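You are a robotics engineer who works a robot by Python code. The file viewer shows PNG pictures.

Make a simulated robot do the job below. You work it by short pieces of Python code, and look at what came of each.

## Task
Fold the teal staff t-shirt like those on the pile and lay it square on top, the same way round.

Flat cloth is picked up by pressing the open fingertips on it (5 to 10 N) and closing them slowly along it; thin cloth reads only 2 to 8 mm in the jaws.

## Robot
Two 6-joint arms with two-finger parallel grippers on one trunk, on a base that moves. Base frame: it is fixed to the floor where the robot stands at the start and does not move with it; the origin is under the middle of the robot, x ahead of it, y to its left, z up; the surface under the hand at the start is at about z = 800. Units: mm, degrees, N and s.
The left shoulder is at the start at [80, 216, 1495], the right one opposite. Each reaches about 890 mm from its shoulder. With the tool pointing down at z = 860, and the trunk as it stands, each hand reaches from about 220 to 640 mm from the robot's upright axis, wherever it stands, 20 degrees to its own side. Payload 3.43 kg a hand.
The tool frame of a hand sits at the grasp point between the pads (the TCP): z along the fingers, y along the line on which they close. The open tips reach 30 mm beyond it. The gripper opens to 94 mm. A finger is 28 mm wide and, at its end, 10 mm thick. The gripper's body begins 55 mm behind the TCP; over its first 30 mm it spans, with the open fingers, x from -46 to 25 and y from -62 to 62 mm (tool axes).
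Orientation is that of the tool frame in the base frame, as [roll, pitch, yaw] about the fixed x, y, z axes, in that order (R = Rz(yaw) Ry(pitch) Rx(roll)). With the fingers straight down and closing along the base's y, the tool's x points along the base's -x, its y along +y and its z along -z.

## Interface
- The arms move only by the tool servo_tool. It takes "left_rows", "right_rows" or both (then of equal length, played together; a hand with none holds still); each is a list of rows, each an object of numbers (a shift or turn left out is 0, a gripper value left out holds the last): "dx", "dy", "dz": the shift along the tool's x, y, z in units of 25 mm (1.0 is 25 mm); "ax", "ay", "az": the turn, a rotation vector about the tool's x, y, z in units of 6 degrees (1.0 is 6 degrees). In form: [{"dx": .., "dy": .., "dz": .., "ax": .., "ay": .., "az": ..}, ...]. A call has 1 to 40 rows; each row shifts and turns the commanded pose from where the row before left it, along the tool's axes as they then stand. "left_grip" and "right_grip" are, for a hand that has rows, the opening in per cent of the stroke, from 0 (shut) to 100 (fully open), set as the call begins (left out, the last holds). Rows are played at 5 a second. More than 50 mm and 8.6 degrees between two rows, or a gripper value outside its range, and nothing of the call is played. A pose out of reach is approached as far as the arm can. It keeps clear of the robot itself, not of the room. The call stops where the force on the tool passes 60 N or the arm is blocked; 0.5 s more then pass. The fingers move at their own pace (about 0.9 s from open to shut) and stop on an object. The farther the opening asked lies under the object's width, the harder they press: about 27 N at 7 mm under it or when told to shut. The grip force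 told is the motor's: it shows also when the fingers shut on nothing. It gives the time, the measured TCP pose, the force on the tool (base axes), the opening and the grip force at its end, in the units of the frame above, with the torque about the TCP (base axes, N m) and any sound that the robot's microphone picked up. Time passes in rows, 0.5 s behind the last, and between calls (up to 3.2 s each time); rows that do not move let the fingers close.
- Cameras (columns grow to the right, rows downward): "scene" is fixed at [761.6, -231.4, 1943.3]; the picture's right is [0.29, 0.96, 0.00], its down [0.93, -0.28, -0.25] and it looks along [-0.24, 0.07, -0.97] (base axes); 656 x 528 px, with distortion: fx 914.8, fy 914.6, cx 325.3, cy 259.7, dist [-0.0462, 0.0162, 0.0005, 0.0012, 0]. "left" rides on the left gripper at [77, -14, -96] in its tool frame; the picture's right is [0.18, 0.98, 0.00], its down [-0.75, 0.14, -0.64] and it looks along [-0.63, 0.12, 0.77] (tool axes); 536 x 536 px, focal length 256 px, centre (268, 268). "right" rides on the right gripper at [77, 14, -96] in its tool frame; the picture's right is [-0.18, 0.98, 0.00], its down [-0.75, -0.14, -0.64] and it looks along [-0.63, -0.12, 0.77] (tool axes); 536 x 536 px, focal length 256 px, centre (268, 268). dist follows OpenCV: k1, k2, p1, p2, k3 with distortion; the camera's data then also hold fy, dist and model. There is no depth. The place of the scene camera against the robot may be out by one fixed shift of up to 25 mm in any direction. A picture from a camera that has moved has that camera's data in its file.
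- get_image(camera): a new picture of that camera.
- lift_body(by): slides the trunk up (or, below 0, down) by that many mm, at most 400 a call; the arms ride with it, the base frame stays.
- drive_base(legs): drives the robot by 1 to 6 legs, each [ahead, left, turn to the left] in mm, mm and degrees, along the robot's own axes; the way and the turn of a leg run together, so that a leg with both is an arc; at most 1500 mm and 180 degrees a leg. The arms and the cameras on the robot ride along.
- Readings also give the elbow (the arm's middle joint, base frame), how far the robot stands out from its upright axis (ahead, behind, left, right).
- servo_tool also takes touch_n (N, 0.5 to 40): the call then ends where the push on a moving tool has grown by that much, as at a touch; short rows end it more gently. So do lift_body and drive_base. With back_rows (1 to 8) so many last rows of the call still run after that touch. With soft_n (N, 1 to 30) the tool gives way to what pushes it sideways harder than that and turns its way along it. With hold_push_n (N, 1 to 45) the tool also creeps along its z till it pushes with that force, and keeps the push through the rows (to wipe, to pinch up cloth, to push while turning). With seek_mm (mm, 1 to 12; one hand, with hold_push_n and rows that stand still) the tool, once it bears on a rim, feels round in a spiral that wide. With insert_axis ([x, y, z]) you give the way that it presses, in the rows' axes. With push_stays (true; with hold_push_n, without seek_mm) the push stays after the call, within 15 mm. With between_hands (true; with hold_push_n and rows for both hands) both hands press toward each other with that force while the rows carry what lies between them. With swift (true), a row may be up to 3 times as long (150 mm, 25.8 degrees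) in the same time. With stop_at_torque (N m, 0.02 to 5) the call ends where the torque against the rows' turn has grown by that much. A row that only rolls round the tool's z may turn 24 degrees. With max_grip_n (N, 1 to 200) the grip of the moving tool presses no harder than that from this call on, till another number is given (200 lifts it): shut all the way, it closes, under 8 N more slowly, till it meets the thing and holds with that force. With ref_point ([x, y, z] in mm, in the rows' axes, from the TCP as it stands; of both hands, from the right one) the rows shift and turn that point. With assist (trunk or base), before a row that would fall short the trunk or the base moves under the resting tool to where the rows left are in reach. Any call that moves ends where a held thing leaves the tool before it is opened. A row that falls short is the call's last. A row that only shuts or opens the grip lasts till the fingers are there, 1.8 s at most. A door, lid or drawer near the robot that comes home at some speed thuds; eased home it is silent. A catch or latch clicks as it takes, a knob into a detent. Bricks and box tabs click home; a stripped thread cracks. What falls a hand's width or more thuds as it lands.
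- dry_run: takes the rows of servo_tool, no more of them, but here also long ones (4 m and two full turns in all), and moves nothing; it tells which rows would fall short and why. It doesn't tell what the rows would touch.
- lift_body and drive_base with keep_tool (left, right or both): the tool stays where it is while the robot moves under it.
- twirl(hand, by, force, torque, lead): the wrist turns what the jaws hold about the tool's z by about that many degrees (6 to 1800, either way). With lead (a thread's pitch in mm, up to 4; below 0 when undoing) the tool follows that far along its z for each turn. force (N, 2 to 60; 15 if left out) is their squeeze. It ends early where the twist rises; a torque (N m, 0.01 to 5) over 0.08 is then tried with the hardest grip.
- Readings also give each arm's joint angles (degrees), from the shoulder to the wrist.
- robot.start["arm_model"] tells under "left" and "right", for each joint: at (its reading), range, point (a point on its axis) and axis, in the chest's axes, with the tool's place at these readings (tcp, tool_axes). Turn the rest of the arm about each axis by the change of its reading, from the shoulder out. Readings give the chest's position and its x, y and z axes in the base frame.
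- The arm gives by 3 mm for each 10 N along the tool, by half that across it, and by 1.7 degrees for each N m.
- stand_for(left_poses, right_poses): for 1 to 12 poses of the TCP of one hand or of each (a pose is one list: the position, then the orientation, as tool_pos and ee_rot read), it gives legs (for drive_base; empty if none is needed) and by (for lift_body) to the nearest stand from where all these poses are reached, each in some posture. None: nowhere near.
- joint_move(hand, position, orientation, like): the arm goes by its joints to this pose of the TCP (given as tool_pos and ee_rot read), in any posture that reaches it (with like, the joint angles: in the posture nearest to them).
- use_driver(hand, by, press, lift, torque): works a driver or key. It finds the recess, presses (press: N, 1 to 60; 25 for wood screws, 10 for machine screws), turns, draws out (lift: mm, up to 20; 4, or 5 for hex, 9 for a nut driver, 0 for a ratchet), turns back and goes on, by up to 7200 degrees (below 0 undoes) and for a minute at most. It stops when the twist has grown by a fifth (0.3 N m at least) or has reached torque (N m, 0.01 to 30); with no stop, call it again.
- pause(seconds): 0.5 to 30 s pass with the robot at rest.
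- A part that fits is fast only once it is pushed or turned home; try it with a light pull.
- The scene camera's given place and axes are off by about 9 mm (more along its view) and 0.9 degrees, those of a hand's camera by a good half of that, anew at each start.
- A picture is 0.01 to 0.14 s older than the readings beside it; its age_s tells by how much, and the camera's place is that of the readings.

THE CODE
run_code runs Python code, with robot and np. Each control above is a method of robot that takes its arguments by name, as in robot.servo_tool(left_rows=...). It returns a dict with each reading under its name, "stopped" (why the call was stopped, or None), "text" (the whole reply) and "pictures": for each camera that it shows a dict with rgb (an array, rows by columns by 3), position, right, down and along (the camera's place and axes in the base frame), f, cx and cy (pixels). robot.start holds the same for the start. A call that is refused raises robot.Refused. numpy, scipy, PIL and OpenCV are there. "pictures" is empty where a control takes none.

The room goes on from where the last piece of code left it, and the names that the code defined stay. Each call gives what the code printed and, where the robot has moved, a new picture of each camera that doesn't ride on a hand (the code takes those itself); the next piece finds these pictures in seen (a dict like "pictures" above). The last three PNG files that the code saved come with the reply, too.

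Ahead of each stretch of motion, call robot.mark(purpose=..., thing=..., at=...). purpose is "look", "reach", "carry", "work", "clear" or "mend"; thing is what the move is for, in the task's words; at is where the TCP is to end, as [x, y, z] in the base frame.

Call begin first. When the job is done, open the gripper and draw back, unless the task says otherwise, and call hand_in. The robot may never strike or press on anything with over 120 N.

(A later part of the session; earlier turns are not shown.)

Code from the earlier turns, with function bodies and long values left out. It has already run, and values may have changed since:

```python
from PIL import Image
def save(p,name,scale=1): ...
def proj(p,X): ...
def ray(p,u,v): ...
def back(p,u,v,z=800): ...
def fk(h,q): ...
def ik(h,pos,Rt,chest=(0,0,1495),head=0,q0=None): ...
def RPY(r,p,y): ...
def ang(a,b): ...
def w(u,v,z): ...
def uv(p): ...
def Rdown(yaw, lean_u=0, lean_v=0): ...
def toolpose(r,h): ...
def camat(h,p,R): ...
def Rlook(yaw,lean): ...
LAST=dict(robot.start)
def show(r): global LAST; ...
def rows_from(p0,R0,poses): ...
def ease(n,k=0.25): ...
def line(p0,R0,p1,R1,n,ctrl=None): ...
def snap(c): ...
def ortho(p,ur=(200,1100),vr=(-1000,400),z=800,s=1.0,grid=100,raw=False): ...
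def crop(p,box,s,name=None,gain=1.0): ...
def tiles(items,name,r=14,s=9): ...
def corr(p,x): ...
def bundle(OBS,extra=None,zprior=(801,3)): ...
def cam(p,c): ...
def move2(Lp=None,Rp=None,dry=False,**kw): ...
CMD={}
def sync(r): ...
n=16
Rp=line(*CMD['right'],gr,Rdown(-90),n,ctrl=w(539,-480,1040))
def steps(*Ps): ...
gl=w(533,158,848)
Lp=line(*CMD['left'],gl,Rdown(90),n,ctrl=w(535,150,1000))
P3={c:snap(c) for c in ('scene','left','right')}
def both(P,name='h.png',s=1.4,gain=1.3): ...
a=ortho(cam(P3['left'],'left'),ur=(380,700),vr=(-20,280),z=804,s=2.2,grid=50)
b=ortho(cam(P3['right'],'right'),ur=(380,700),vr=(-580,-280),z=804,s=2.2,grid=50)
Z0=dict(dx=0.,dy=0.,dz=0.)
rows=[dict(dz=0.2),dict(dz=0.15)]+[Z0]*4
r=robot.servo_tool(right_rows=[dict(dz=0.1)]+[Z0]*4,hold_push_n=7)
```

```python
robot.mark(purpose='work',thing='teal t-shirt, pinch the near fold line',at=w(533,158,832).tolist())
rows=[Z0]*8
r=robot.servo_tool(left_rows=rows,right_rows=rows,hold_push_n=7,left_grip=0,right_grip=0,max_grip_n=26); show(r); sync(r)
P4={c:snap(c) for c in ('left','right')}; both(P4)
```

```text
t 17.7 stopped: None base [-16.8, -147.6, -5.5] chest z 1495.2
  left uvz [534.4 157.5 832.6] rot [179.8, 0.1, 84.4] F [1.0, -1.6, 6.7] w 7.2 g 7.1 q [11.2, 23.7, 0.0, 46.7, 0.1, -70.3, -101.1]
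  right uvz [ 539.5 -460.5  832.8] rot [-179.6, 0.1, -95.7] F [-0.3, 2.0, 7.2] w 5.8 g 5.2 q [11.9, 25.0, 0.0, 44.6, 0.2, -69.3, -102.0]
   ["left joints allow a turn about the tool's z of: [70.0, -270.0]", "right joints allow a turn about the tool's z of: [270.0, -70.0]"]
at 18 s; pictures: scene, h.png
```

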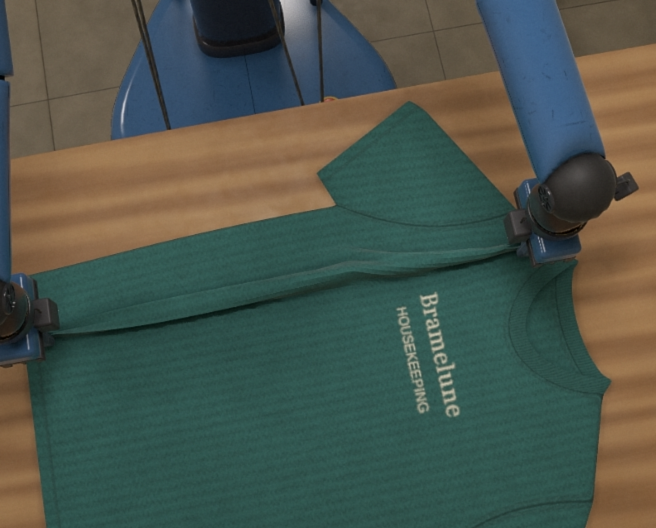

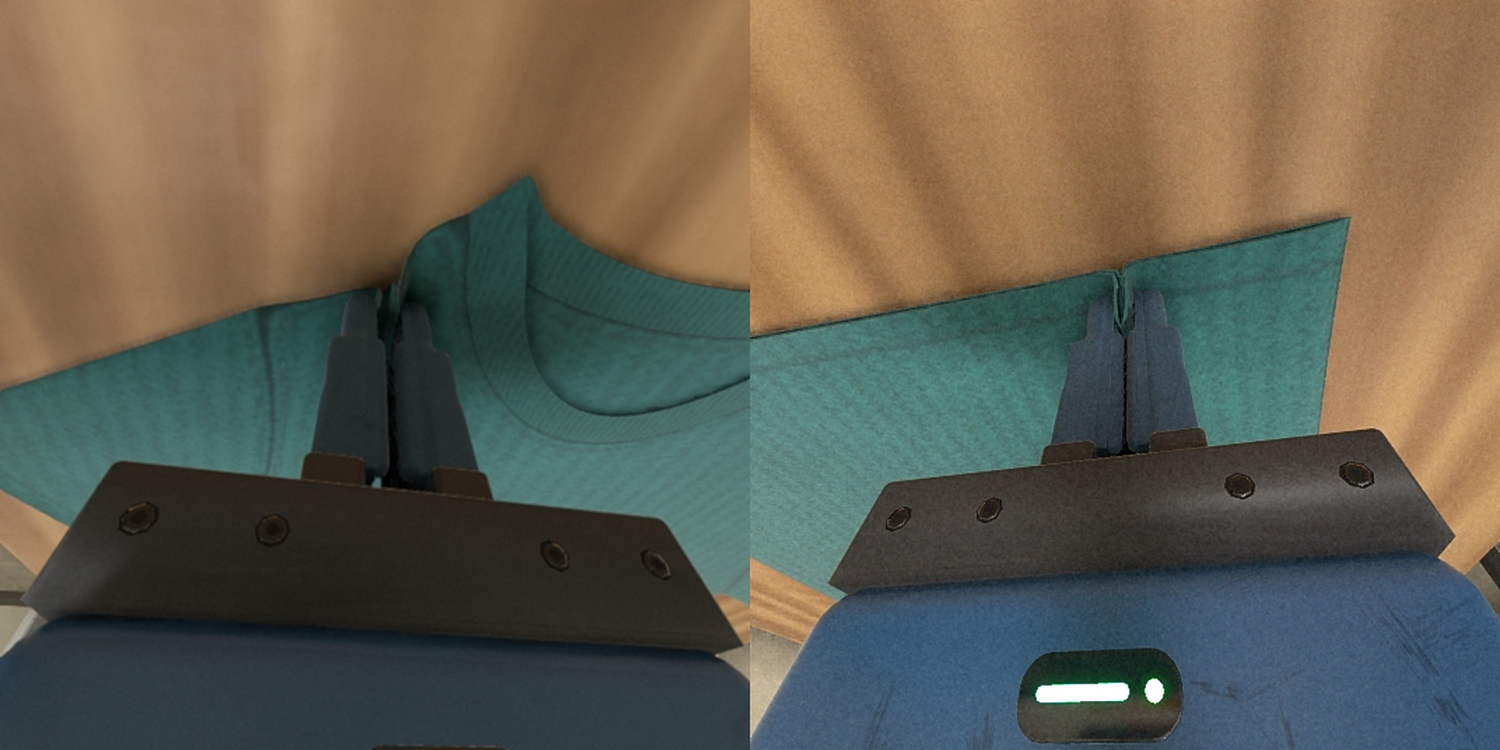

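```python
ZT=802.5
def tip(u,v,h,R): return (w(u,v,ZT+h)-30*R[:,2],R)
from scipy.interpolate import PchipInterpolator
def spline(keys,n,k=0.25):
    keys=np.array(keys,float); d=np.r_[0,np.cumsum(np.linalg.norm(np.diff(keys[:,:3],axis=0),axis=1)+1e-3)]; d/=d[-1]
    return PchipInterpolator(d,keys)(np.minimum(ease(n,k),1))
# keys: u, v, h, lean
n=14
KL=spline([(534,157.5,0,0),(540,159,60,2),(565,160,170,9),(600,160,250,15)],n)
KR=spline([(539.5,-460.5,0,0),(544,-462,60,2),(567,-463,170,9),(600,-463,250,15)],n)
Lp=[tip(u,v,h,Rdown(90,l)) for u,v,h,l in KL]; Rp=[tip(u,v,h,Rdown(-90,l)) for u,v,h,l in KR]
steps(Lp,Rp); move2(Lp,Rp,dry=True)
robot.mark(purpose='work',thing='teal t-shirt, fold the near side under',at=Lp[-1][0].tolist())
r=move2(Lp,Rp)
P5={c:snap(c) for c in ('left','right')}; both(P5)
```

```text
max step 23.0 1.6
max step 22.9 1.6
every row is in reach
t 21.5 stopped: None base [-16.8, -147.6, -5.5] chest z 1495.1
  left uvz [ 591.5  158.8 1076. ] rot [165.3, -0.3, 84.1] F [0.6, -0.9, -2.6] w 6.7 g 5.7 q [11.1, 21.6, 0.0, 93.8, 2.7, -100.9, -100.5]
  right uvz [ 593.2 -462.6 1078.6] rot [-165.6, -0.2, -95.6] F [-0.7, 1.1, 0.7] w 5.5 g 4.4 q [12.0, 22.3, 0.0, 93.2, 2.9, -101.4, -101.2]
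   ["left joints allow a turn about the tool's z of: [70.0, -270.0]", "right joints allow a turn about the tool's z of: [270.0, -70.0]"]
at 22 s; pictures: scene, h.png
```

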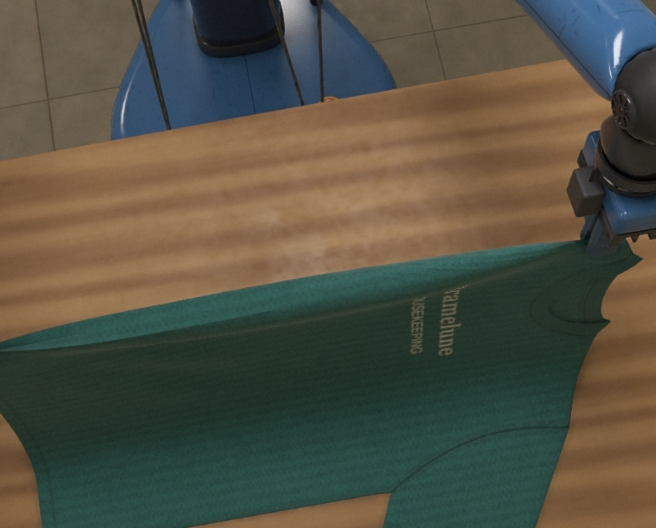

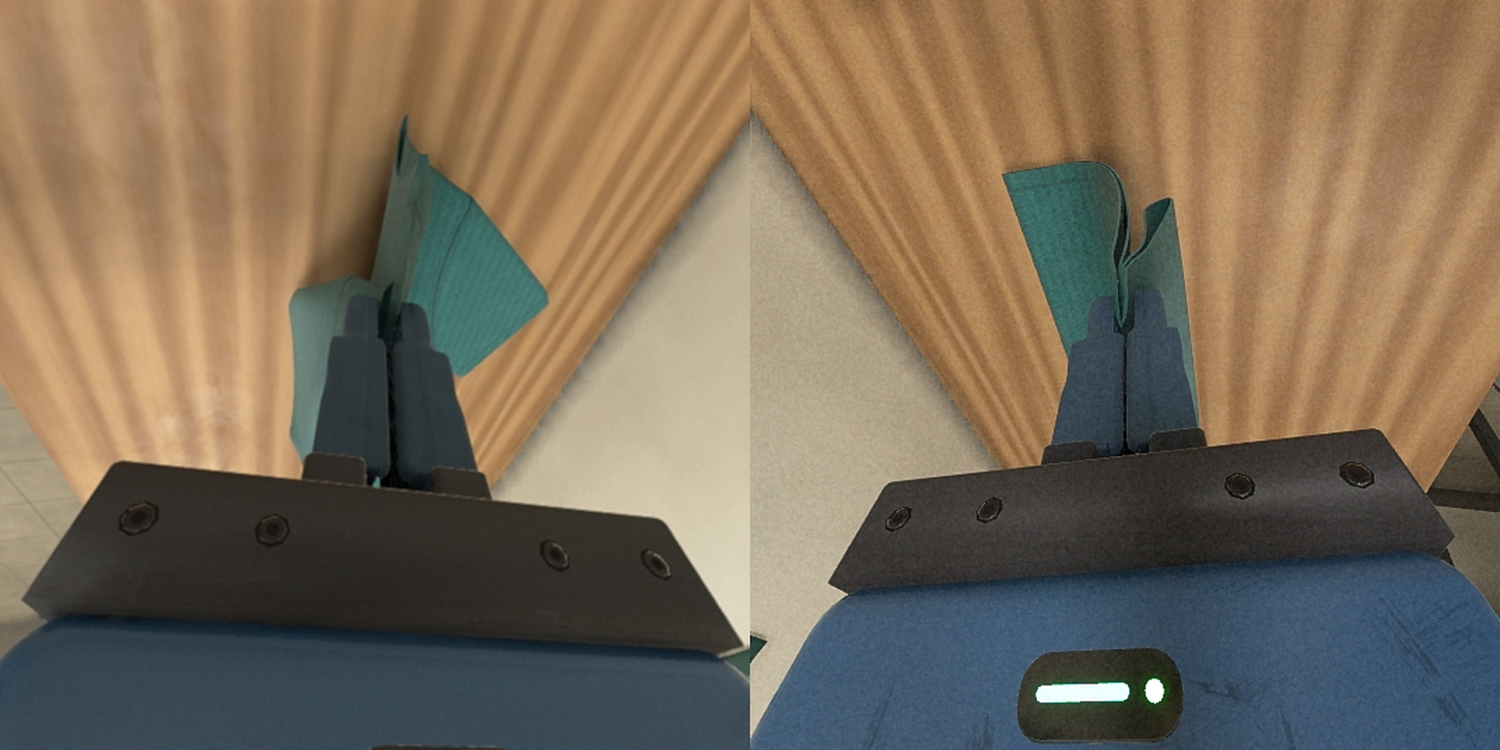

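```python
crop(P5['left'],(170,60,420,360),3.5,'a.png',1.5); crop(P5['right'],(160,90,360,330),4,'b.png',1.5)
cl=cam(P5['left'],'left'); cr=cam(P5['right'],'right')
print(uv(cl['position']),uv(cr['position']))
for px in [(207,215),(212,207),(207,311),(213,327)]:
    print(px,[uv(back(cl,*px,z=z)).round().tolist() for z in (805,830,860,900,950)])
for px in [(300,141),(282,147),(320,300)]:
    print(px,[uv(back(cr,*px,z=z)).round().tolist() for z in (805,900,950,980)])
ortho(cam(seen['scene'],'scene'),ur=(230,980),vr=(-560,300),z=803,s=1.3,grid=50).save('c.png')
```

```text
[ 554.55450104  232.74571426 1161.27045373] [ 554.1896033  -540.25278517 1172.29664094]
(207, 215) [[588.0, 32.0, 805.0], [586.0, 46.0, 830.0], [583.0, 63.0, 860.0], [579.0, 85.0, 900.0], [574.0, 113.0, 950.0]]
(212, 207) [[595.0, 45.0, 805.0], [592.0, 59.0, 830.0], [589.0, 74.0, 860.0], [584.0, 95.0, 900.0], [579.0, 122.0, 950.0]]
(207, 311) [[595.0, -195.0, 805.0], [592.0, -165.0, 830.0], [589.0, -129.0, 860.0], [584.0, -81.0, 900.0], [578.0, -21.0, 950.0]]
(213, 327) [[610.0, -252.0, 805.0], [606.0, -218.0, 830.0], [601.0, -177.0, 860.0], [595.0, -123.0, 900.0], [587.0, -55.0, 950.0]]
(300, 141) [[625.0, -444.0, 805.0], [606.0, -469.0, 900.0], [597.0, -482.0, 950.0], [591.0, -490.0, 980.0]]
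(282, 147) [[650.0, -440.0, 805.0], [626.0, -466.0, 900.0], [612.0, -479.0, 950.0], [605.0, -488.0, 980.0]]
(320, 300) [[615.0, -129.0, 805.0], [600.0, -235.0, 900.0], [591.0, -291.0, 950.0], [586.0, -325.0, 980.0]]
at 22 s; pictures: a.png, b.png, c.png
```

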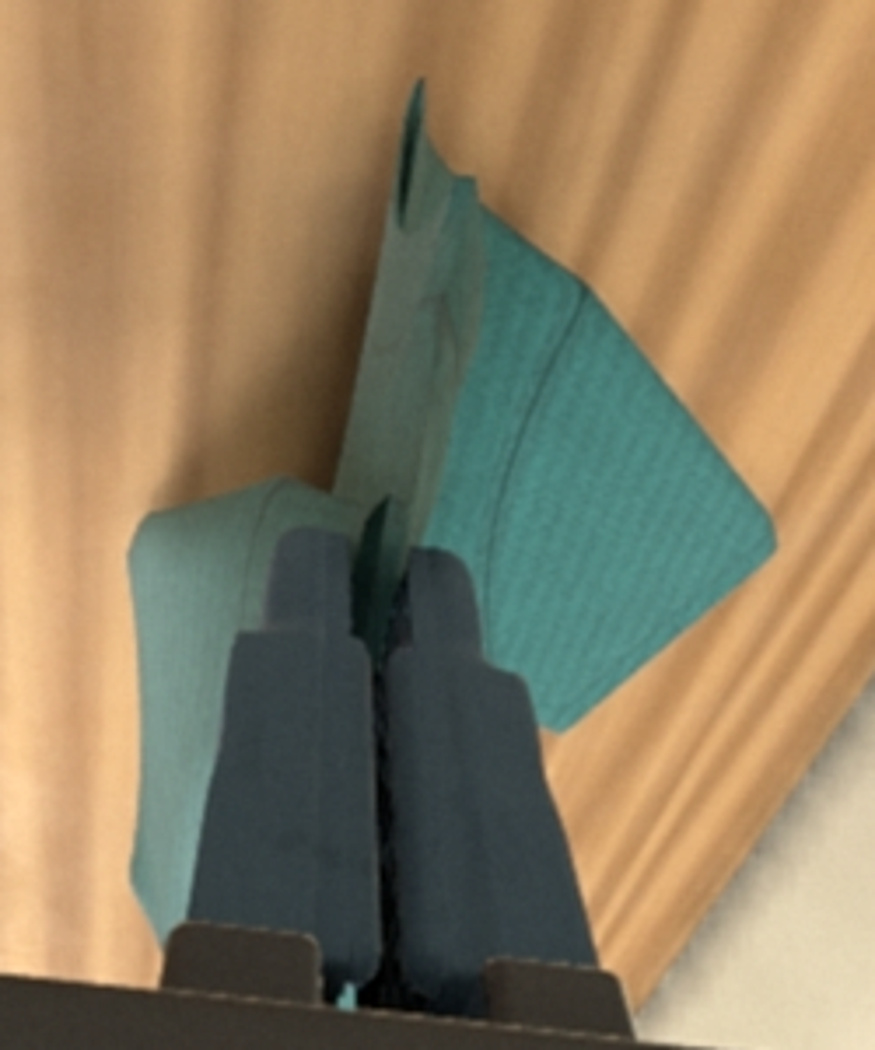

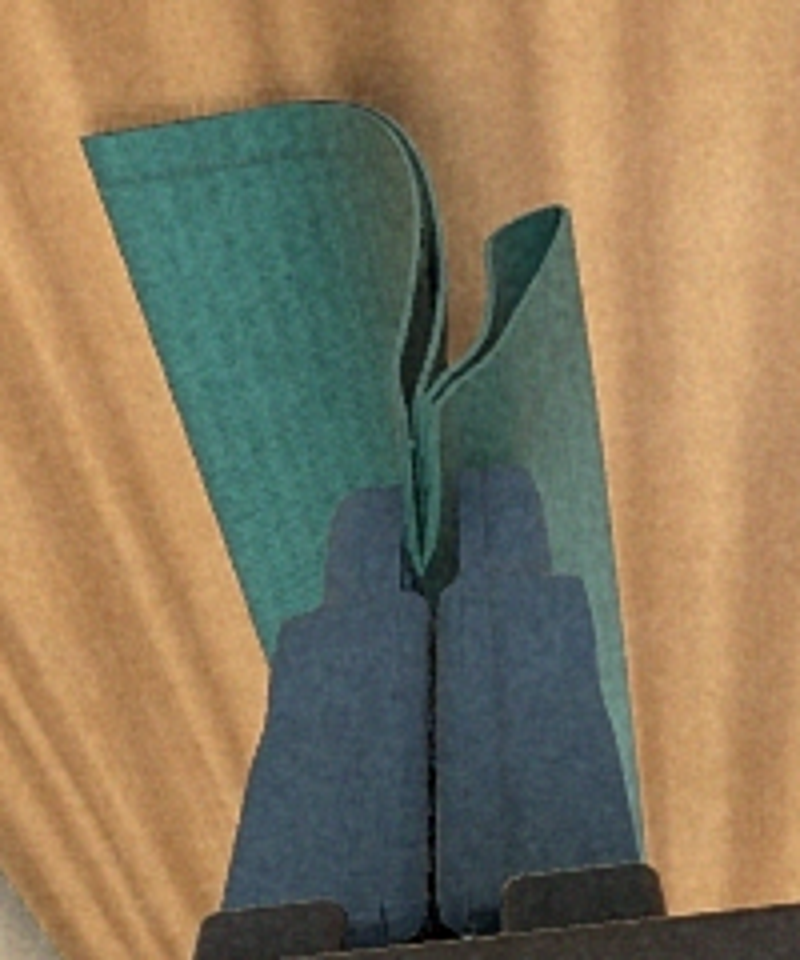

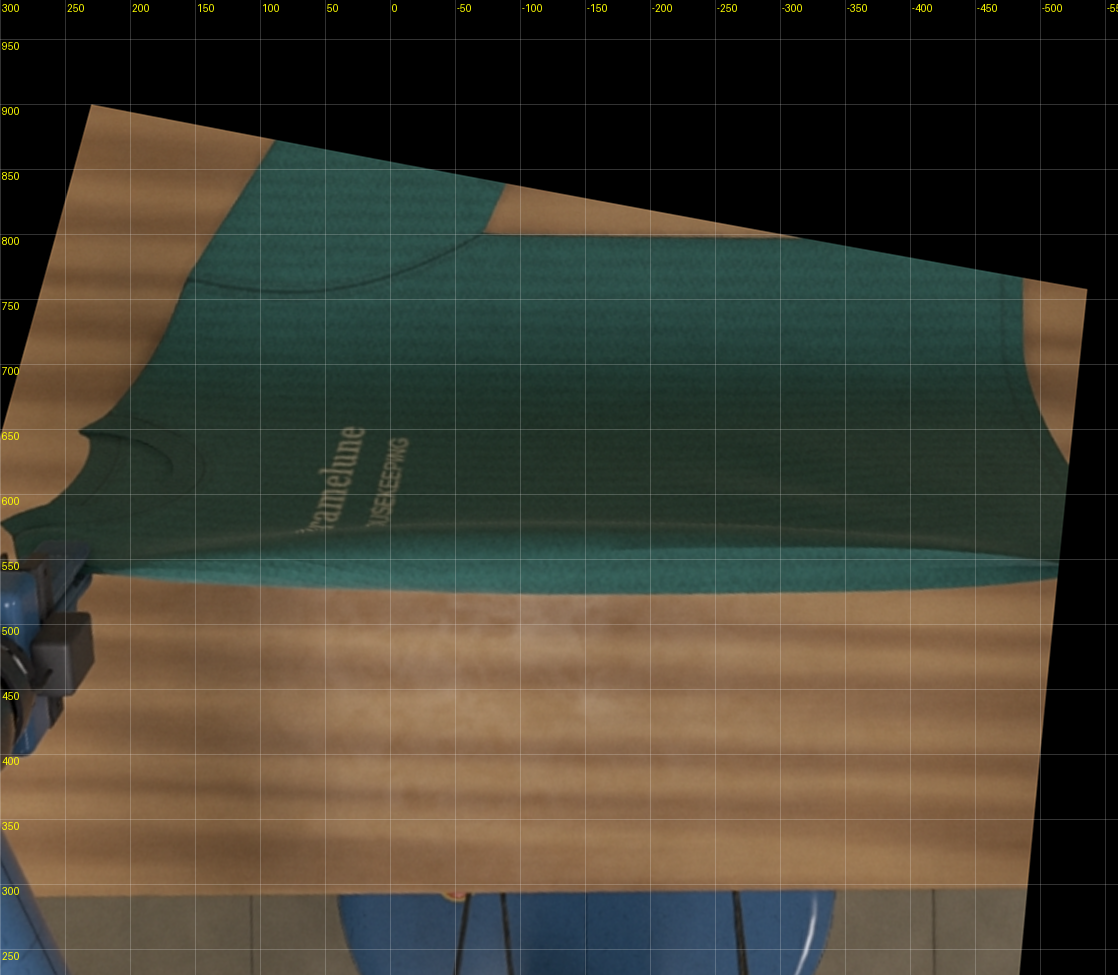

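```python
def tipnow(h):
    p,R=CMD[h]; t=uv(p+30*R[:,2]); t[2]-=ZT; return t
print(tipnow('left'),tipnow('right'))
n=22
path=[(584,222,16),(520,172,19),(440,103,25),(378,45,32),(345,16,35)]
KL=spline([(*tipnow('left'),15)]+[(u,161,h,l) for u,h,l in path],n,0.2)
KR=spline([(*tipnow('right'),15)]+[(u,-464,h,l) for u,h,l in path],n,0.2)
Lp=[tip(u,v,h,Rdown(90,l)) for u,v,h,l in KL]; Rp=[tip(u,v,h,Rdown(-90,l)) for u,v,h,l in KR]
steps(Lp,Rp); d=move2(Lp,Rp,dry=True)
if 'every row is in reach' in d['text']:
    robot.mark(purpose='work',thing='teal t-shirt, fold the near side under',at=Lp[-1][0].tolist())
    r=move2(Lp,Rp)
    P6={c:snap(c) for c in ('left','right','scene')}; both(P6)
    ortho(cam(P6['scene'],'scene'),ur=(230,980),vr=(-560,300),z=805,s=1.3,grid=50).save('c.png')
```

```text
[599.16235765 158.96323787 244.48236519] [ 600.63642308 -462.6615202   247.04268219]
max step 19.3 1.6
max step 19.4 1.6
left hand would fall short: row 18, 19, 20, 21, 22 (row 18: the arm would meet the robot's body; short by 19.0 mm and 1.0 degrees; no clear posture reaches the last pose from here; it does with the base 0.0 mm ahead and 100.0 to the left; it does with the tool turned by [10.0, 10.0, 6.0] degrees about the base axes; with assist the robot looks for a place from which the rows are in reach)
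right hand would fall short: row 17, 18, 19, 20, 21, 22 (row 17: the arm would meet the robot's body; short by 6.0 mm and 1.0 degrees; no clear posture reaches the last pose from here; it does with the base -71.0 mm ahead and 71.0 to the left; it does with the tool turned by [-8.0, 11.0, -6.0] degrees about the base axes; with assist the robot looks for a place from which the rows are in reach)
at 22 s; pictures: scene
```

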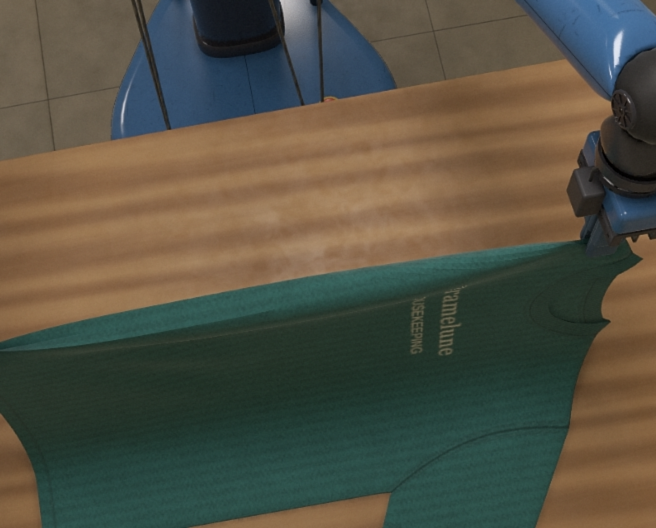

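```python
def feas(h,poses):
    r=robot.dry_run(**{h+'_rows':rows_from(*CMD[h],poses)}); return r
import re
for hh in (16,235):
    for lean in (0,10,20,25,30,35):
        us=list(range(460,289,-10)); out=[]
        for h,v,yaw in (('left',161,90),('right',-464,-90)):
            poses=[tip(u,v,hh,Rdown(yaw,lean)) for u in us]
            t=feas(h,poses)['text']
            m=re.search(r'row (\d+): ([^;]*);',t)
            out.append((us[int(m.group(1))-1],m.group(2)[:40]) if m else 'ok')
        print(hh,lean,out)
```

```text
16 0 ['ok', 'ok']
16 10 [(300, "the arm would meet the robot's body"), (310, "the arm would meet the robot's body")]
16 20 [(340, "the arm would meet the robot's body"), (340, "the arm would meet the robot's body")]
16 25 [(360, "the arm would meet the robot's body"), (360, "the arm would meet the robot's body")]
16 30 [(370, "the arm would meet the robot's body"), (380, "the arm would meet the robot's body")]
16 35 [(390, "the arm would meet the robot's body"), (390, "the arm would meet the robot's body")]
235 0 [(460, 'joint 5 at its end (1 is at the shoulder'), (460, 'joint 5 at its end (1 is at the shoulder')]
235 10 [(290, "the arm would meet the robot's body"), (300, "the arm would meet the robot's body")]
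235 20 [(340, "the arm would meet the robot's body"), (340, "the arm would meet the robot's body")]
235 25 [(360, "the arm would meet the robot's body"), (360, "the arm would meet the robot's body")]
235 30 [(380, "the arm would meet the robot's body"), (380, "the arm would meet the robot's body")]
235 35 [(400, "the arm would meet the robot's body"), (400, "the arm would meet the robot's body")]
at 22 s; pictures: scene
```

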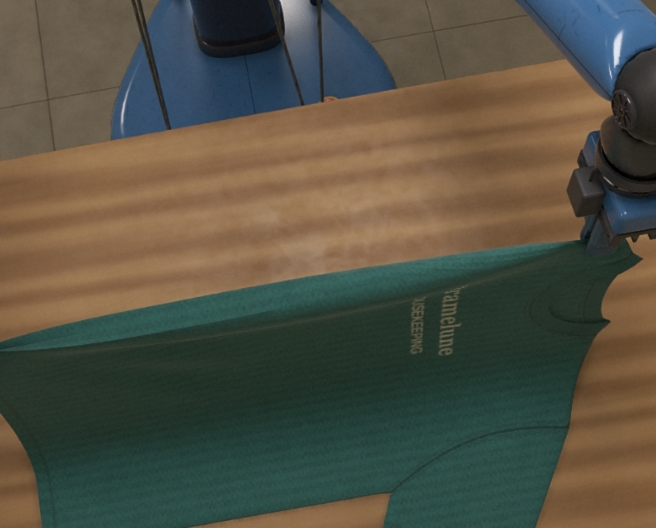

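```python
path=[(584,222,15.5),(520,172,16),(440,102,17),(380,42,18),(350,12,18)]
KL=spline([(*tipnow('left'),15)]+[(u,161.5,h,l) for u,h,l in path],n,0.2)
KR=spline([(*tipnow('right'),15)]+[(u,-464.5,h,l) for u,h,l in path],n,0.2)
Lp=[tip(u,v,h,Rdown(90,l)) for u,v,h,l in KL]; Rp=[tip(u,v,h,Rdown(-90,l)) for u,v,h,l in KR]
steps(Lp,Rp); d=move2(Lp,Rp,dry=True)
if 'every row is in reach' in d['text']:
    robot.mark(purpose='work',thing='teal t-shirt, fold the near side under',at=Lp[-1][0].tolist())
    r=move2(Lp,Rp)
    P6={c:snap(c) for c in ('left','right','scene')}; both(P6)
    ortho(cam(P6['scene'],'scene'),ur=(230,980),vr=(-560,300),z=805,s=1.3,grid=50).save('c.png')
```

```text
max step 18.8 0.3
max step 18.9 0.3
every row is in reach
t 26.6 stopped: None base [-16.8, -147.6, -5.5] chest z 1495.1
  left uvz [340.6 160.1 842.6] rot [161.9, 0.3, 84.2] F [1.7, -1.0, -0.4] w 6.7 g 5.1 q [25.2, -18.9, 0.0, 96.8, 9.0, -61.9, -118.3]
  right uvz [ 341.3 -463.8  843.1] rot [-161.9, 0.1, -95.8] F [-0.1, 0.3, 2.6] w 5.5 g 4.2 q [26.6, -18.4, 0.0, 96.6, 9.1, -62.2, -119.6]
   ["left joints allow a turn about the tool's z of: [50.0, -290.0]", "right joints allow a turn about the tool's z of: [290.0, -50.0]"]
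at 27 s; pictures: scene, h.png, c.png
```

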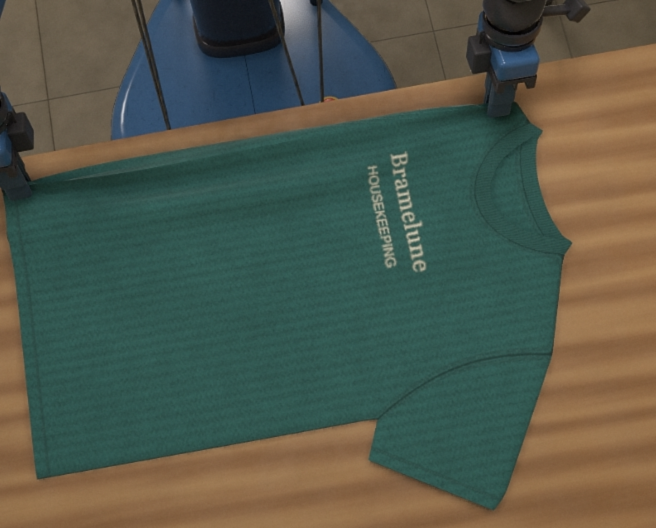

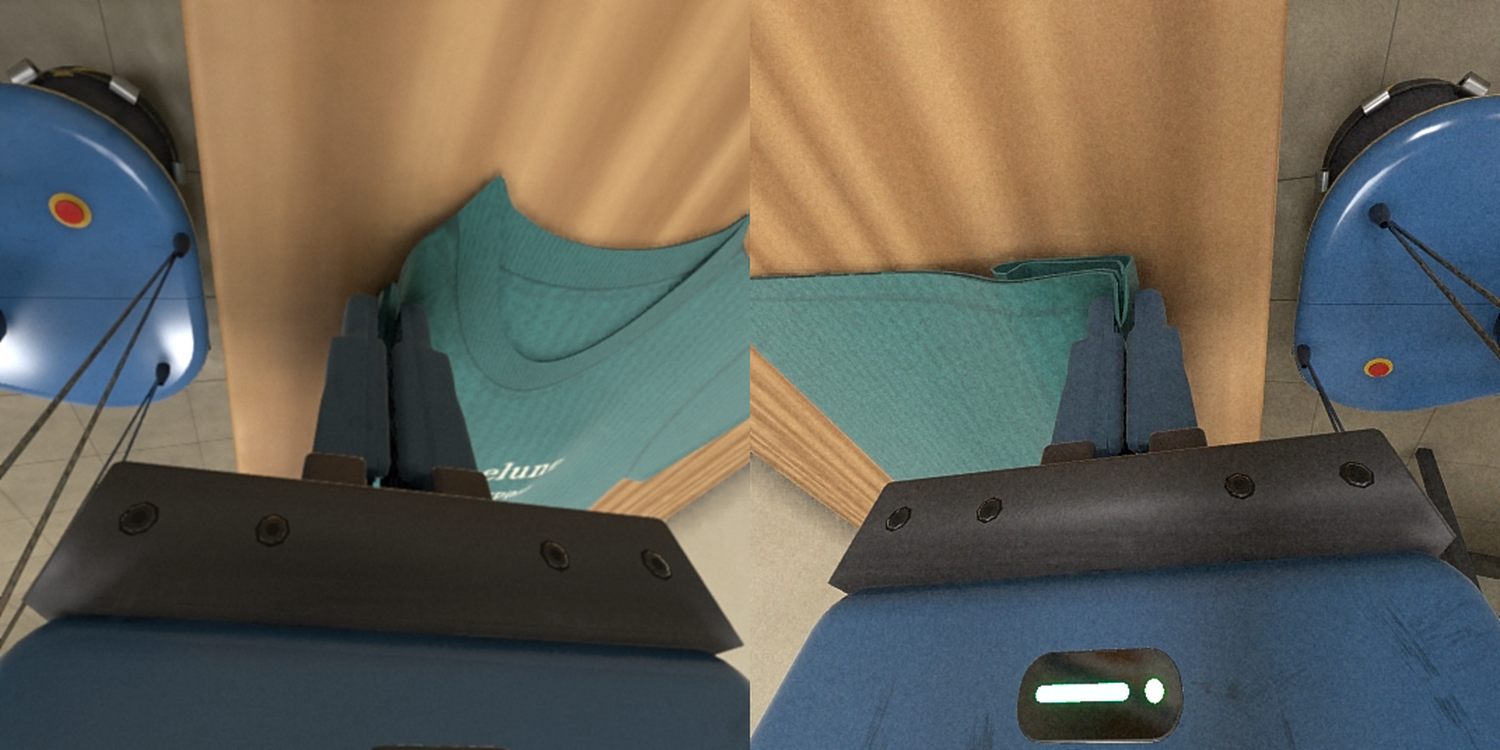

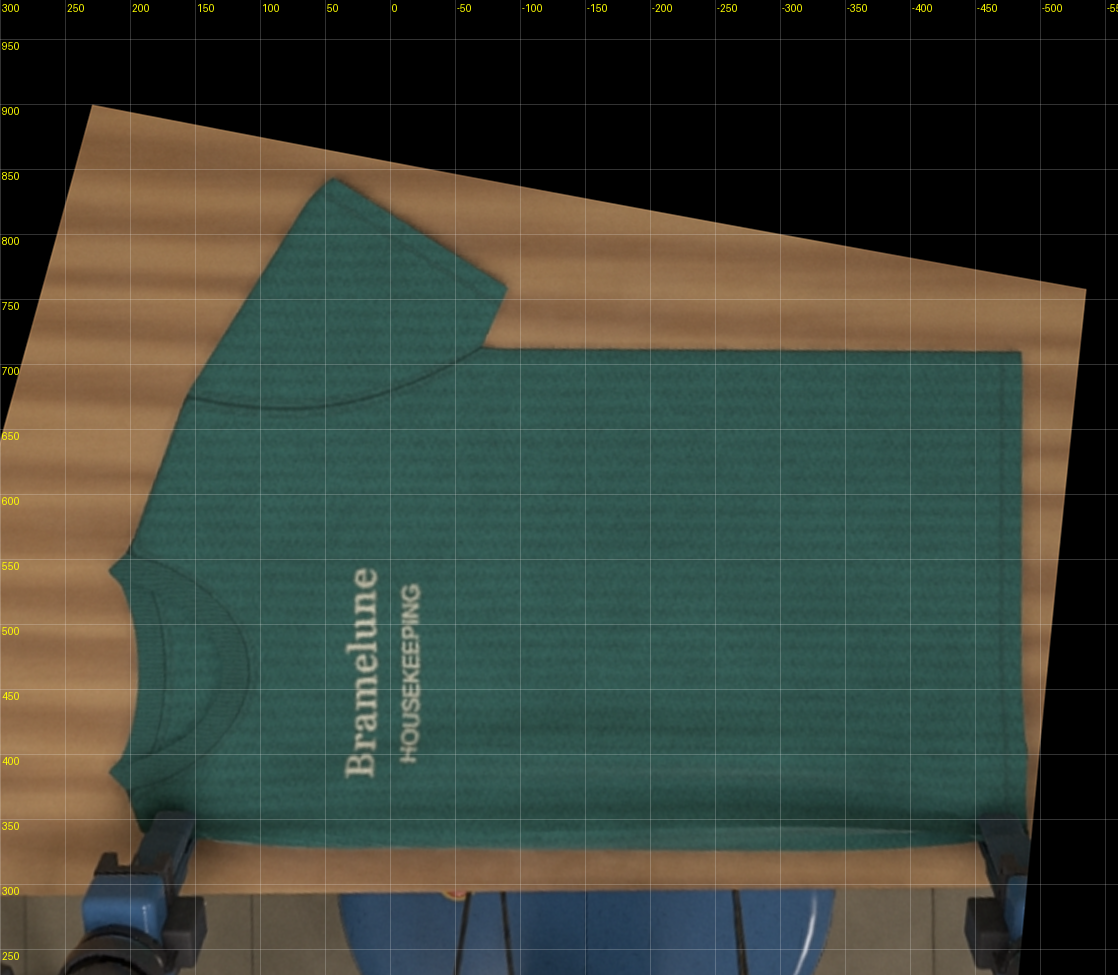

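```python
def relpath(h,yaw,keys,n,still=3,k=0.25):
    t=tipnow(h); K=spline([(t[0]+a,t[1]+b,t[2]+c,l) for a,b,c,l in keys],n,k)
    return [CMD[h]]*still+[tip(u,v,hh,Rdown(yaw,l)) for u,v,hh,l in K]
keys=[(0,0,0,18),(-18,0,5,13),(-28,0,25,9),(-15,0,65,6)]
Lp=relpath('left',90,keys,7); Rp=relpath('right',-90,keys,7)
steps(Lp,Rp); d=move2(Lp,Rp,dry=True)
if 'every row is in reach' in d['text']:
    robot.mark(purpose='clear',thing='teal t-shirt, near fold',at=Lp[-1][0].tolist())
    r=move2(Lp,Rp,left_grip=35,right_grip=35)
    P7={c:snap(c) for c in ('left','right','scene')}; both(P7)
    ortho(cam(P7['scene'],'scene'),ur=(230,980),vr=(-560,300),z=805,s=1.3,grid=50).save('c.png')
```

```text
max step 14.7 3.4
max step 14.7 3.4
every row is in reach
t 29.6 stopped: None base [-16.8, -147.6, -5.5] chest z 1495.1
  left uvz [332.1 160.  908.5] rot [173.7, -0.3, 84.6] F [0.3, -0.2, -1.3] w 32.8 g 0.1 q [21.5, -16.8, 0.0, 108.9, 2.0, -86.2, -111.3]
  right uvz [ 331.6 -464.6  908.7] rot [-174.0, 0.3, -95.5] F [-0.5, 0.2, 0.6] w 32.5 g 0.1 q [23.7, -16.1, 0.0, 108.4, 2.7, -87.0, -113.9]
   ["left joints allow a turn about the tool's z of: [60.0, -280.0]", "right joints allow a turn about the tool's z of: [280.0, -50.0]"]
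at 30 s; pictures: scene, h.png, c.png
```

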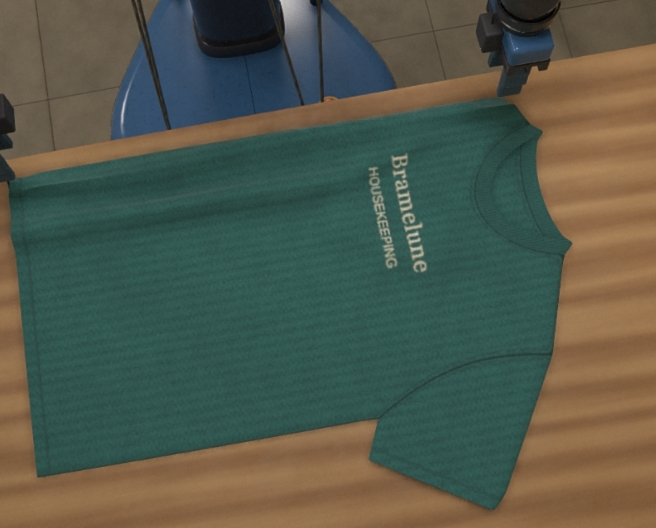

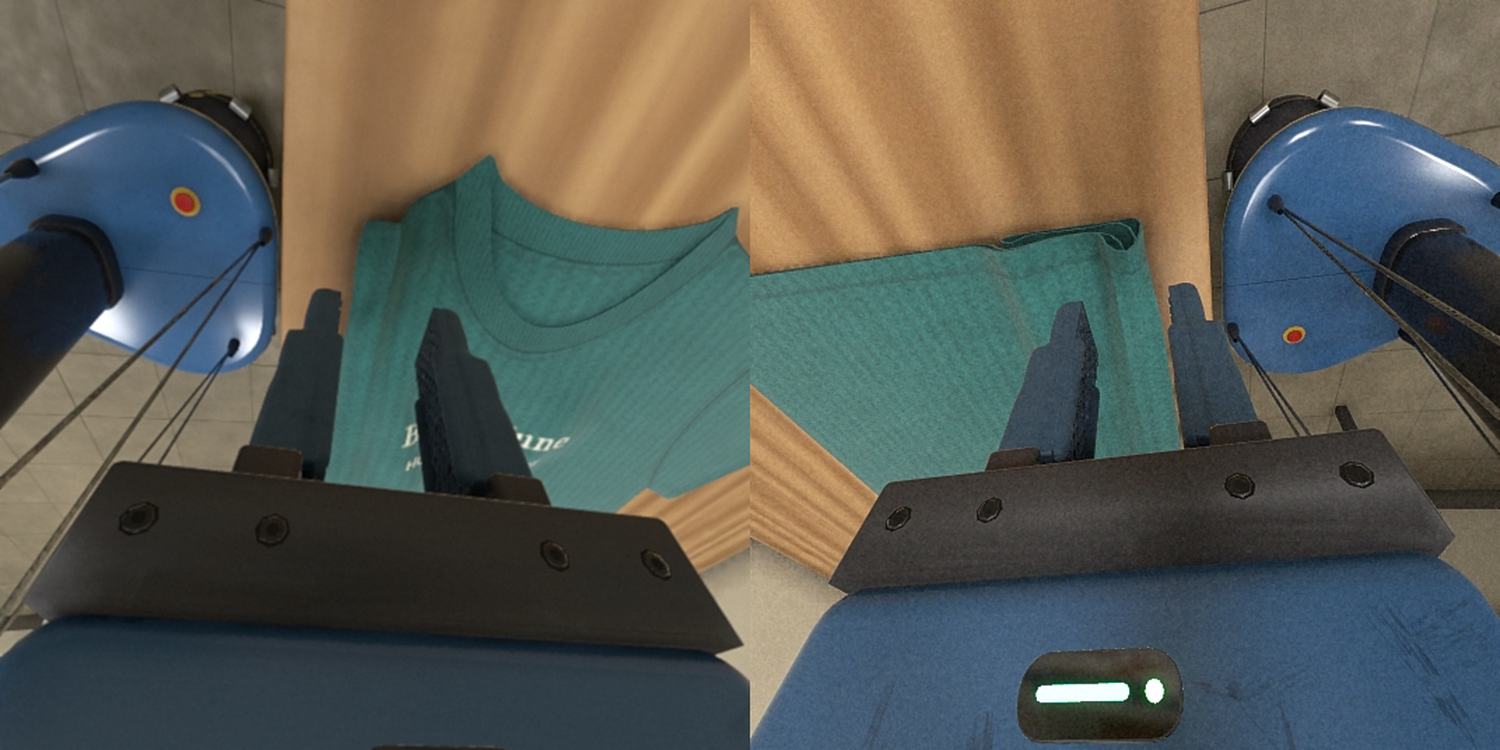

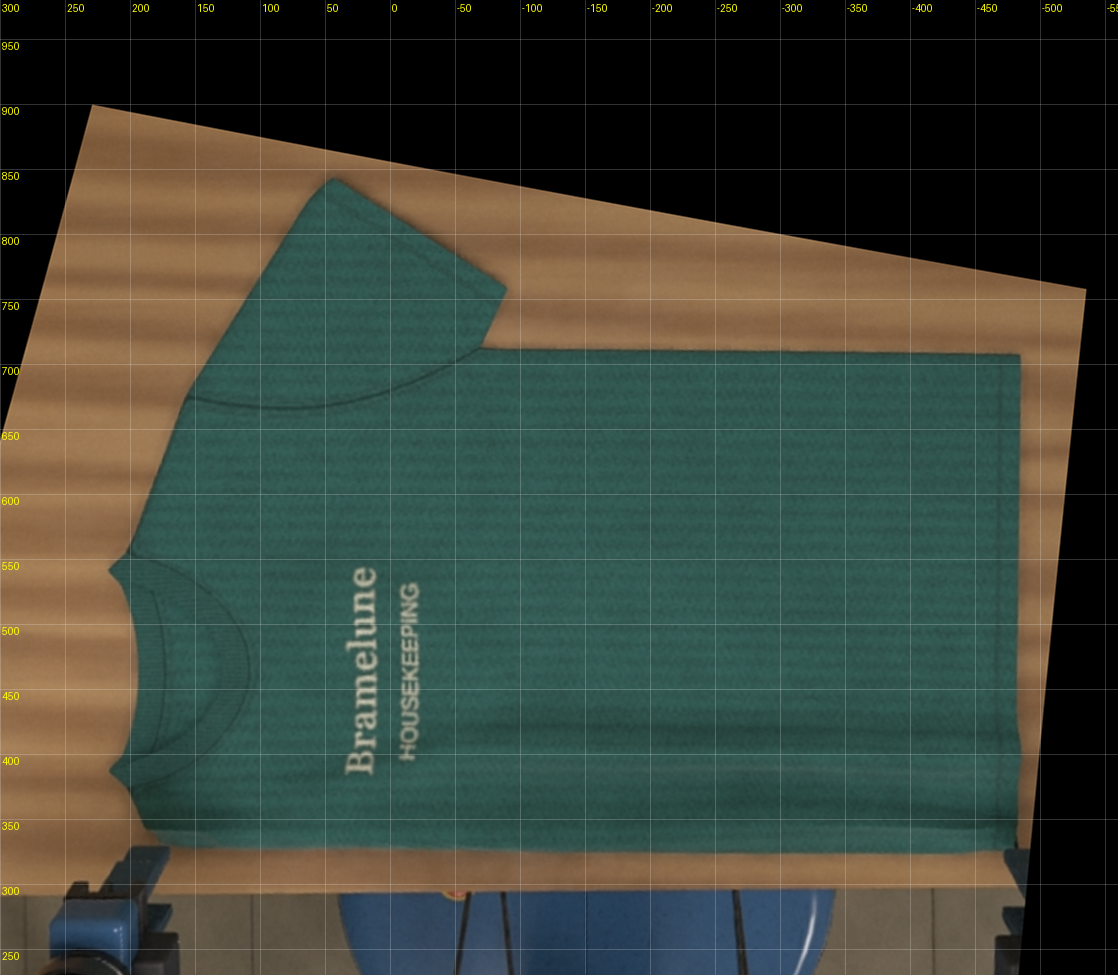

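```python
BASE=np.array([-16.8,-147.6,0]); 
for cz in (1465,1450,1435,1420):
    print('chest',cz)
    for (u,hh,lean) in [(602,0,0),(355,235,12),(355,235,16),(355,235,20),(355,245,20),(365,245,22),(578,12,-5),(578,12,-10),(578,12,-15),(605,30,0)]:
        p,R=tip(u,-462,hh,Rdown(-90,lean))
        q,e,el=ik('right',p,R,chest=BASE+[0,0,cz],head=-5.5,q0=LAST['right_joint angles'])
        print('  ',u,hh,lean,round(e,1),q.round().tolist(),uv(el).round())
crop(P7['right'],(150,130,320,230),7,'a.png',1.6)
```

```text
chest 1465
   602 0 0 0.0 [11.0, 43.0, 0.0, 18.0, -0.0, -61.0, -101.0] [ 347. -414. 1225.]
   355 235 12 4.2 [24.0, -11.0, 0.0, 138.0, 5.0, -115.0, -111.0] [  50. -351. 1102.]
   355 235 16 0.0 [25.0, -13.0, 0.0, 139.0, 7.0, -112.0, -111.0] [  39. -346. 1103.]
   355 235 20 0.0 [27.0, -16.0, 0.0, 141.0, 9.0, -107.0, -113.0] [  23. -336. 1106.]
   355 245 20 0.0 [27.0, -15.0, 0.0, 142.0, 9.0, -109.0, -112.0] [  29. -339. 1105.]
   365 245 22 0.0 [27.0, -15.0, 0.0, 141.0, 10.0, -107.0, -112.0] [  29. -339. 1105.]
   578 12 -5 0.0 [11.0, 37.0, 0.0, 33.0, -1.0, -74.0, -100.0] [ 320. -409. 1196.]
   578 12 -10 5.2 [11.0, 47.0, 0.0, 12.0, -2.0, -68.0, -99.0] [ 363. -416. 1243.]
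   578 12 -15 18.6 [10.0, 47.0, 0.0, 12.0, -3.0, -71.0, -99.0] [ 364. -414. 1245.]
   605 30 0 0.0 [11.0, 36.0, 0.0, 38.0, -0.0, -74.0, -101.0] [ 316. -408. 1192.]
chest 1450
   602 0 0 0.0 [11.0, 37.0, 0.0, 32.0, -0.0, -69.0, -101.0] [ 323. -410. 1184.]
   355 235 12 12.0 [24.0, -11.0, 0.0, 140.0, 5.0, -115.0, -110.0] [  48. -351. 1087.]
   355 235 16 0.7 [25.0, -11.0, 0.0, 141.0, 7.0, -115.0, -111.0] [  47. -349. 1088.]
   355 235 20 0.0 [27.0, -14.0, 0.0, 143.0, 9.0, -110.0, -112.0] [  32. -340. 1090.]
   355 245 20 0.0 [27.0, -13.0, 0.0, 144.0, 10.0, -113.0, -112.0] [  38. -344. 1089.]
   365 245 22 0.0 [27.0, -13.0, 0.0, 143.0, 10.0, -110.0, -111.0] [  38. -344. 1089.]
   578 12 -5 0.0 [11.0, 34.0, 0.0, 40.0, -1.0, -79.0, -100.0] [ 308. -407. 1171.]
   578 12 -10 0.0 [10.0, 44.0, 0.0, 21.0, -2.0, -75.0, -100.0] [ 351. -413. 1214.]
   578 12 -15 12.1 [10.0, 48.0, 0.0, 12.0, -3.0, -73.0, -99.0] [ 369. -415. 1236.]
   605 30 0 0.0 [11.0, 34.0, 0.0, 44.0, -0.0, -78.0, -101.0] [ 307. -407. 1170.]
chest 1435
   602 0 0 0.0 [11.0, 35.0, 0.0, 40.0, -0.0, -74.0, -101.0] [ 311. -407. 1158.]
   355 235 12 19.9 [23.0, -11.0, 0.0, 142.0, 5.0, -115.0, -110.0] [  47. -350. 1072.]
   355 235 16 8.5 [25.0, -11.0, 0.0, 143.0, 7.0, -115.0, -111.0] [  46. -349. 1073.]
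   355 235 20 0.0 [27.0, -12.0, 0.0, 144.0, 10.0, -114.0, -111.0] [  41. -345. 1073.]
   355 245 20 2.4 [27.0, -12.0, 0.0, 146.0, 10.0, -115.0, -111.0] [  45. -347. 1073.]
   365 245 22 0.0 [27.0, -11.0, 0.0, 145.0, 10.0, -114.0, -110.0] [  48. -349. 1072.]
   578 12 -5 0.0 [11.0, 32.0, 0.0, 46.0, -1.0, -83.0, -101.0] [ 300. -406. 1149.]
   578 12 -10 0.0 [10.0, 39.0, 0.0, 33.0, -2.0, -82.0, -100.0] [ 332. -410. 1178.]
   578 12 -15 5.8 [10.0, 49.0, 0.0, 12.0, -3.0, -76.0, -99.0] [ 373. -415. 1227.]
   605 30 0 0.0 [11.0, 33.0, 0.0, 49.0, -0.0, -82.0, -101.0] [ 301. -405. 1150.]
chest 1420
   602 0 0 0.0 [11.0, 33.0, 0.0, 45.0, -0.0, -79.0, -101.0] [ 303. -406. 1137.]
   355 235 12 27.8 [23.0, -11.0, 0.0, 144.0, 5.0, -115.0, -110.0] [  47. -350. 1058.]
   355 235 16 16.4 [25.0, -11.0, 0.0, 145.0, 8.0, -115.0, -110.0] [  46. -349. 1058.]
   355 235 20 5.0 [27.0, -12.0, 0.0, 146.0, 10.0, -115.0, -111.0] [  45. -347. 1058.]
   355 245 20 10.6 [27.0, -11.0, 0.0, 147.0, 10.0, -115.0, -111.0] [  47. -348. 1058.]
   365 245 22 4.6 [27.0, -10.0, 0.0, 147.0, 11.0, -115.0, -110.0] [  53. -351. 1057.]
   578 12 -5 0.0 [11.0, 31.0, 0.0, 51.0, -1.0, -87.0, -101.0] [ 295. -405. 1130.]
   578 12 -10 0.0 [10.0, 37.0, 0.0, 40.0, -2.0, -87.0, -100.0] [ 323. -408. 1154.]
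   578 12 -15 0.0 [10.0, 49.0, 0.0, 17.0, -3.0, -80.0, -99.0] [ 370. -415. 1208.]
   605 30 0 0.0 [11.0, 32.0, 0.0, 53.0, -0.0, -85.0, -101.0] [ 297. -405. 1132.]
at 30 s; pictures: a.png
```

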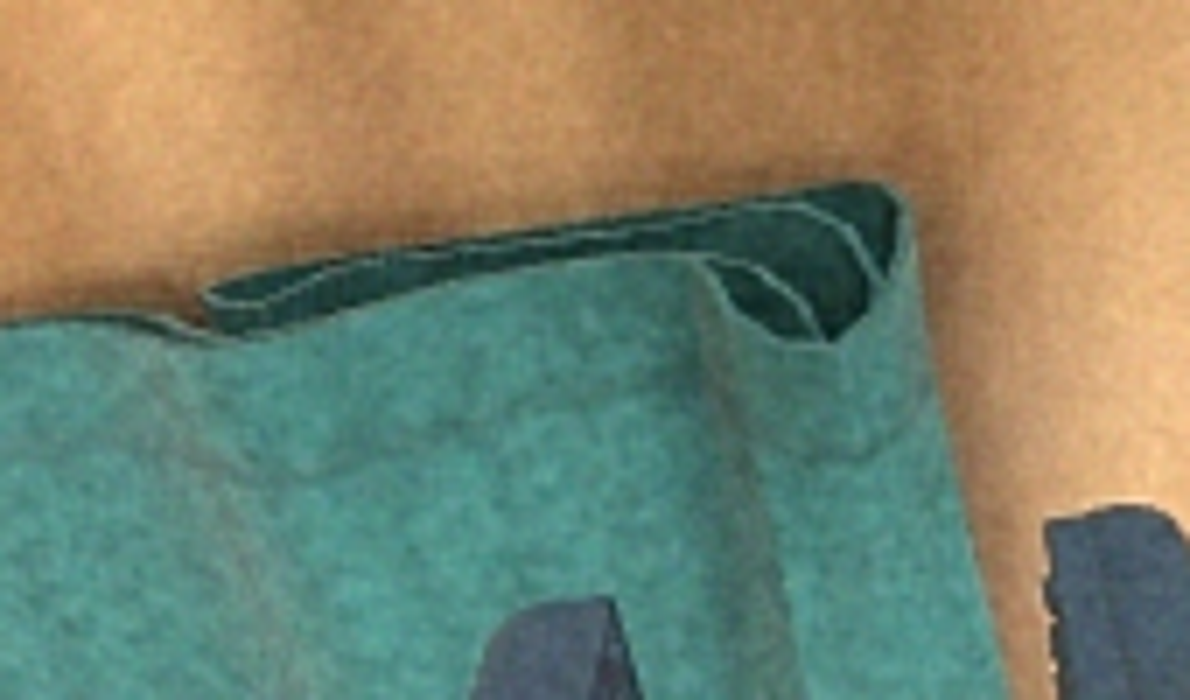

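```python
n=10
Lp=line(*CMD['left'],w(602,155,893),Rdown(90),n,ctrl=w(480,158,930))
Rp=line(*CMD['right'],w(598,-460,893),Rdown(-90),n,ctrl=w(480,-462,930))
steps(Lp,Rp); d=move2(Lp,Rp,dry=True)
if 'every row is in reach' in d['text']:
    robot.mark(purpose='reach',thing='teal t-shirt, far fold line at shoulder and hem',at=w(602,155,832).tolist())
    r=move2(Lp,Rp,left_grip=66,right_grip=66)
    r=robot.lift_body(by=-48); show(r); sync(r)
    P8={c:snap(c) for c in ('left','right','scene')}; both(P8)
    a=ortho(cam(P8['left'],'left'),ur=(440,760),vr=(-20,280),z=804,s=2.2,grid=50); b=ortho(cam(P8['right'],'right'),ur=(440,760),vr=(-580,-280),z=804,s=2.2,grid=50)
    Image.fromarray(np.hstack([a,b])).save('o.png')
```

```text
max step 35.3 0.8
max step 35.2 0.7
every row is in reach
t 32.1 stopped: None base [-16.8, -147.6, -5.5] chest z 1495.1
  left uvz [602.4 154.8 892.4] rot [-179.9, 0.0, 84.0] F [0.0, -0.1, -0.3] w 61.7 g 0.0 q [9.4, 34.6, 0.0, 39.9, 0.0, -74.7, -99.7]
  right uvz [ 598.3 -459.4  892.9] rot [180.0, -0.3, -95.8] F [0.6, 0.6, 1.0] w 62.5 g 0.1 q [10.3, 33.4, 0.0, 42.1, -0.3, -75.4, -100.1]
   ["left joints allow a turn about the tool's z of: [70.0, -270.0]", "right joints allow a turn about the tool's z of: [270.0, -70.0]"]
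t 33.3 stopped: None base [-16.8, -147.6, -5.5] chest z 1447.2
  left uvz [601.9 154.6 844.8] rot [-179.9, 0.0, 84.0] F [-1.0, -0.1, 0.1] w 61.7 g 0.0 q [9.4, 34.5, 0.0, 40.1, 0.0, -74.8, -99.7]
  right uvz [ 598.2 -460.3  845.9] rot [-179.9, -0.3, -95.8] F [-0.7, 0.1, 2.0] w 62.5 g 0.0 q [10.4, 33.4, 0.0, 42.3, -0.3, -75.6, -100.2]
at 33 s; pictures: scene, h.png, o.png
```

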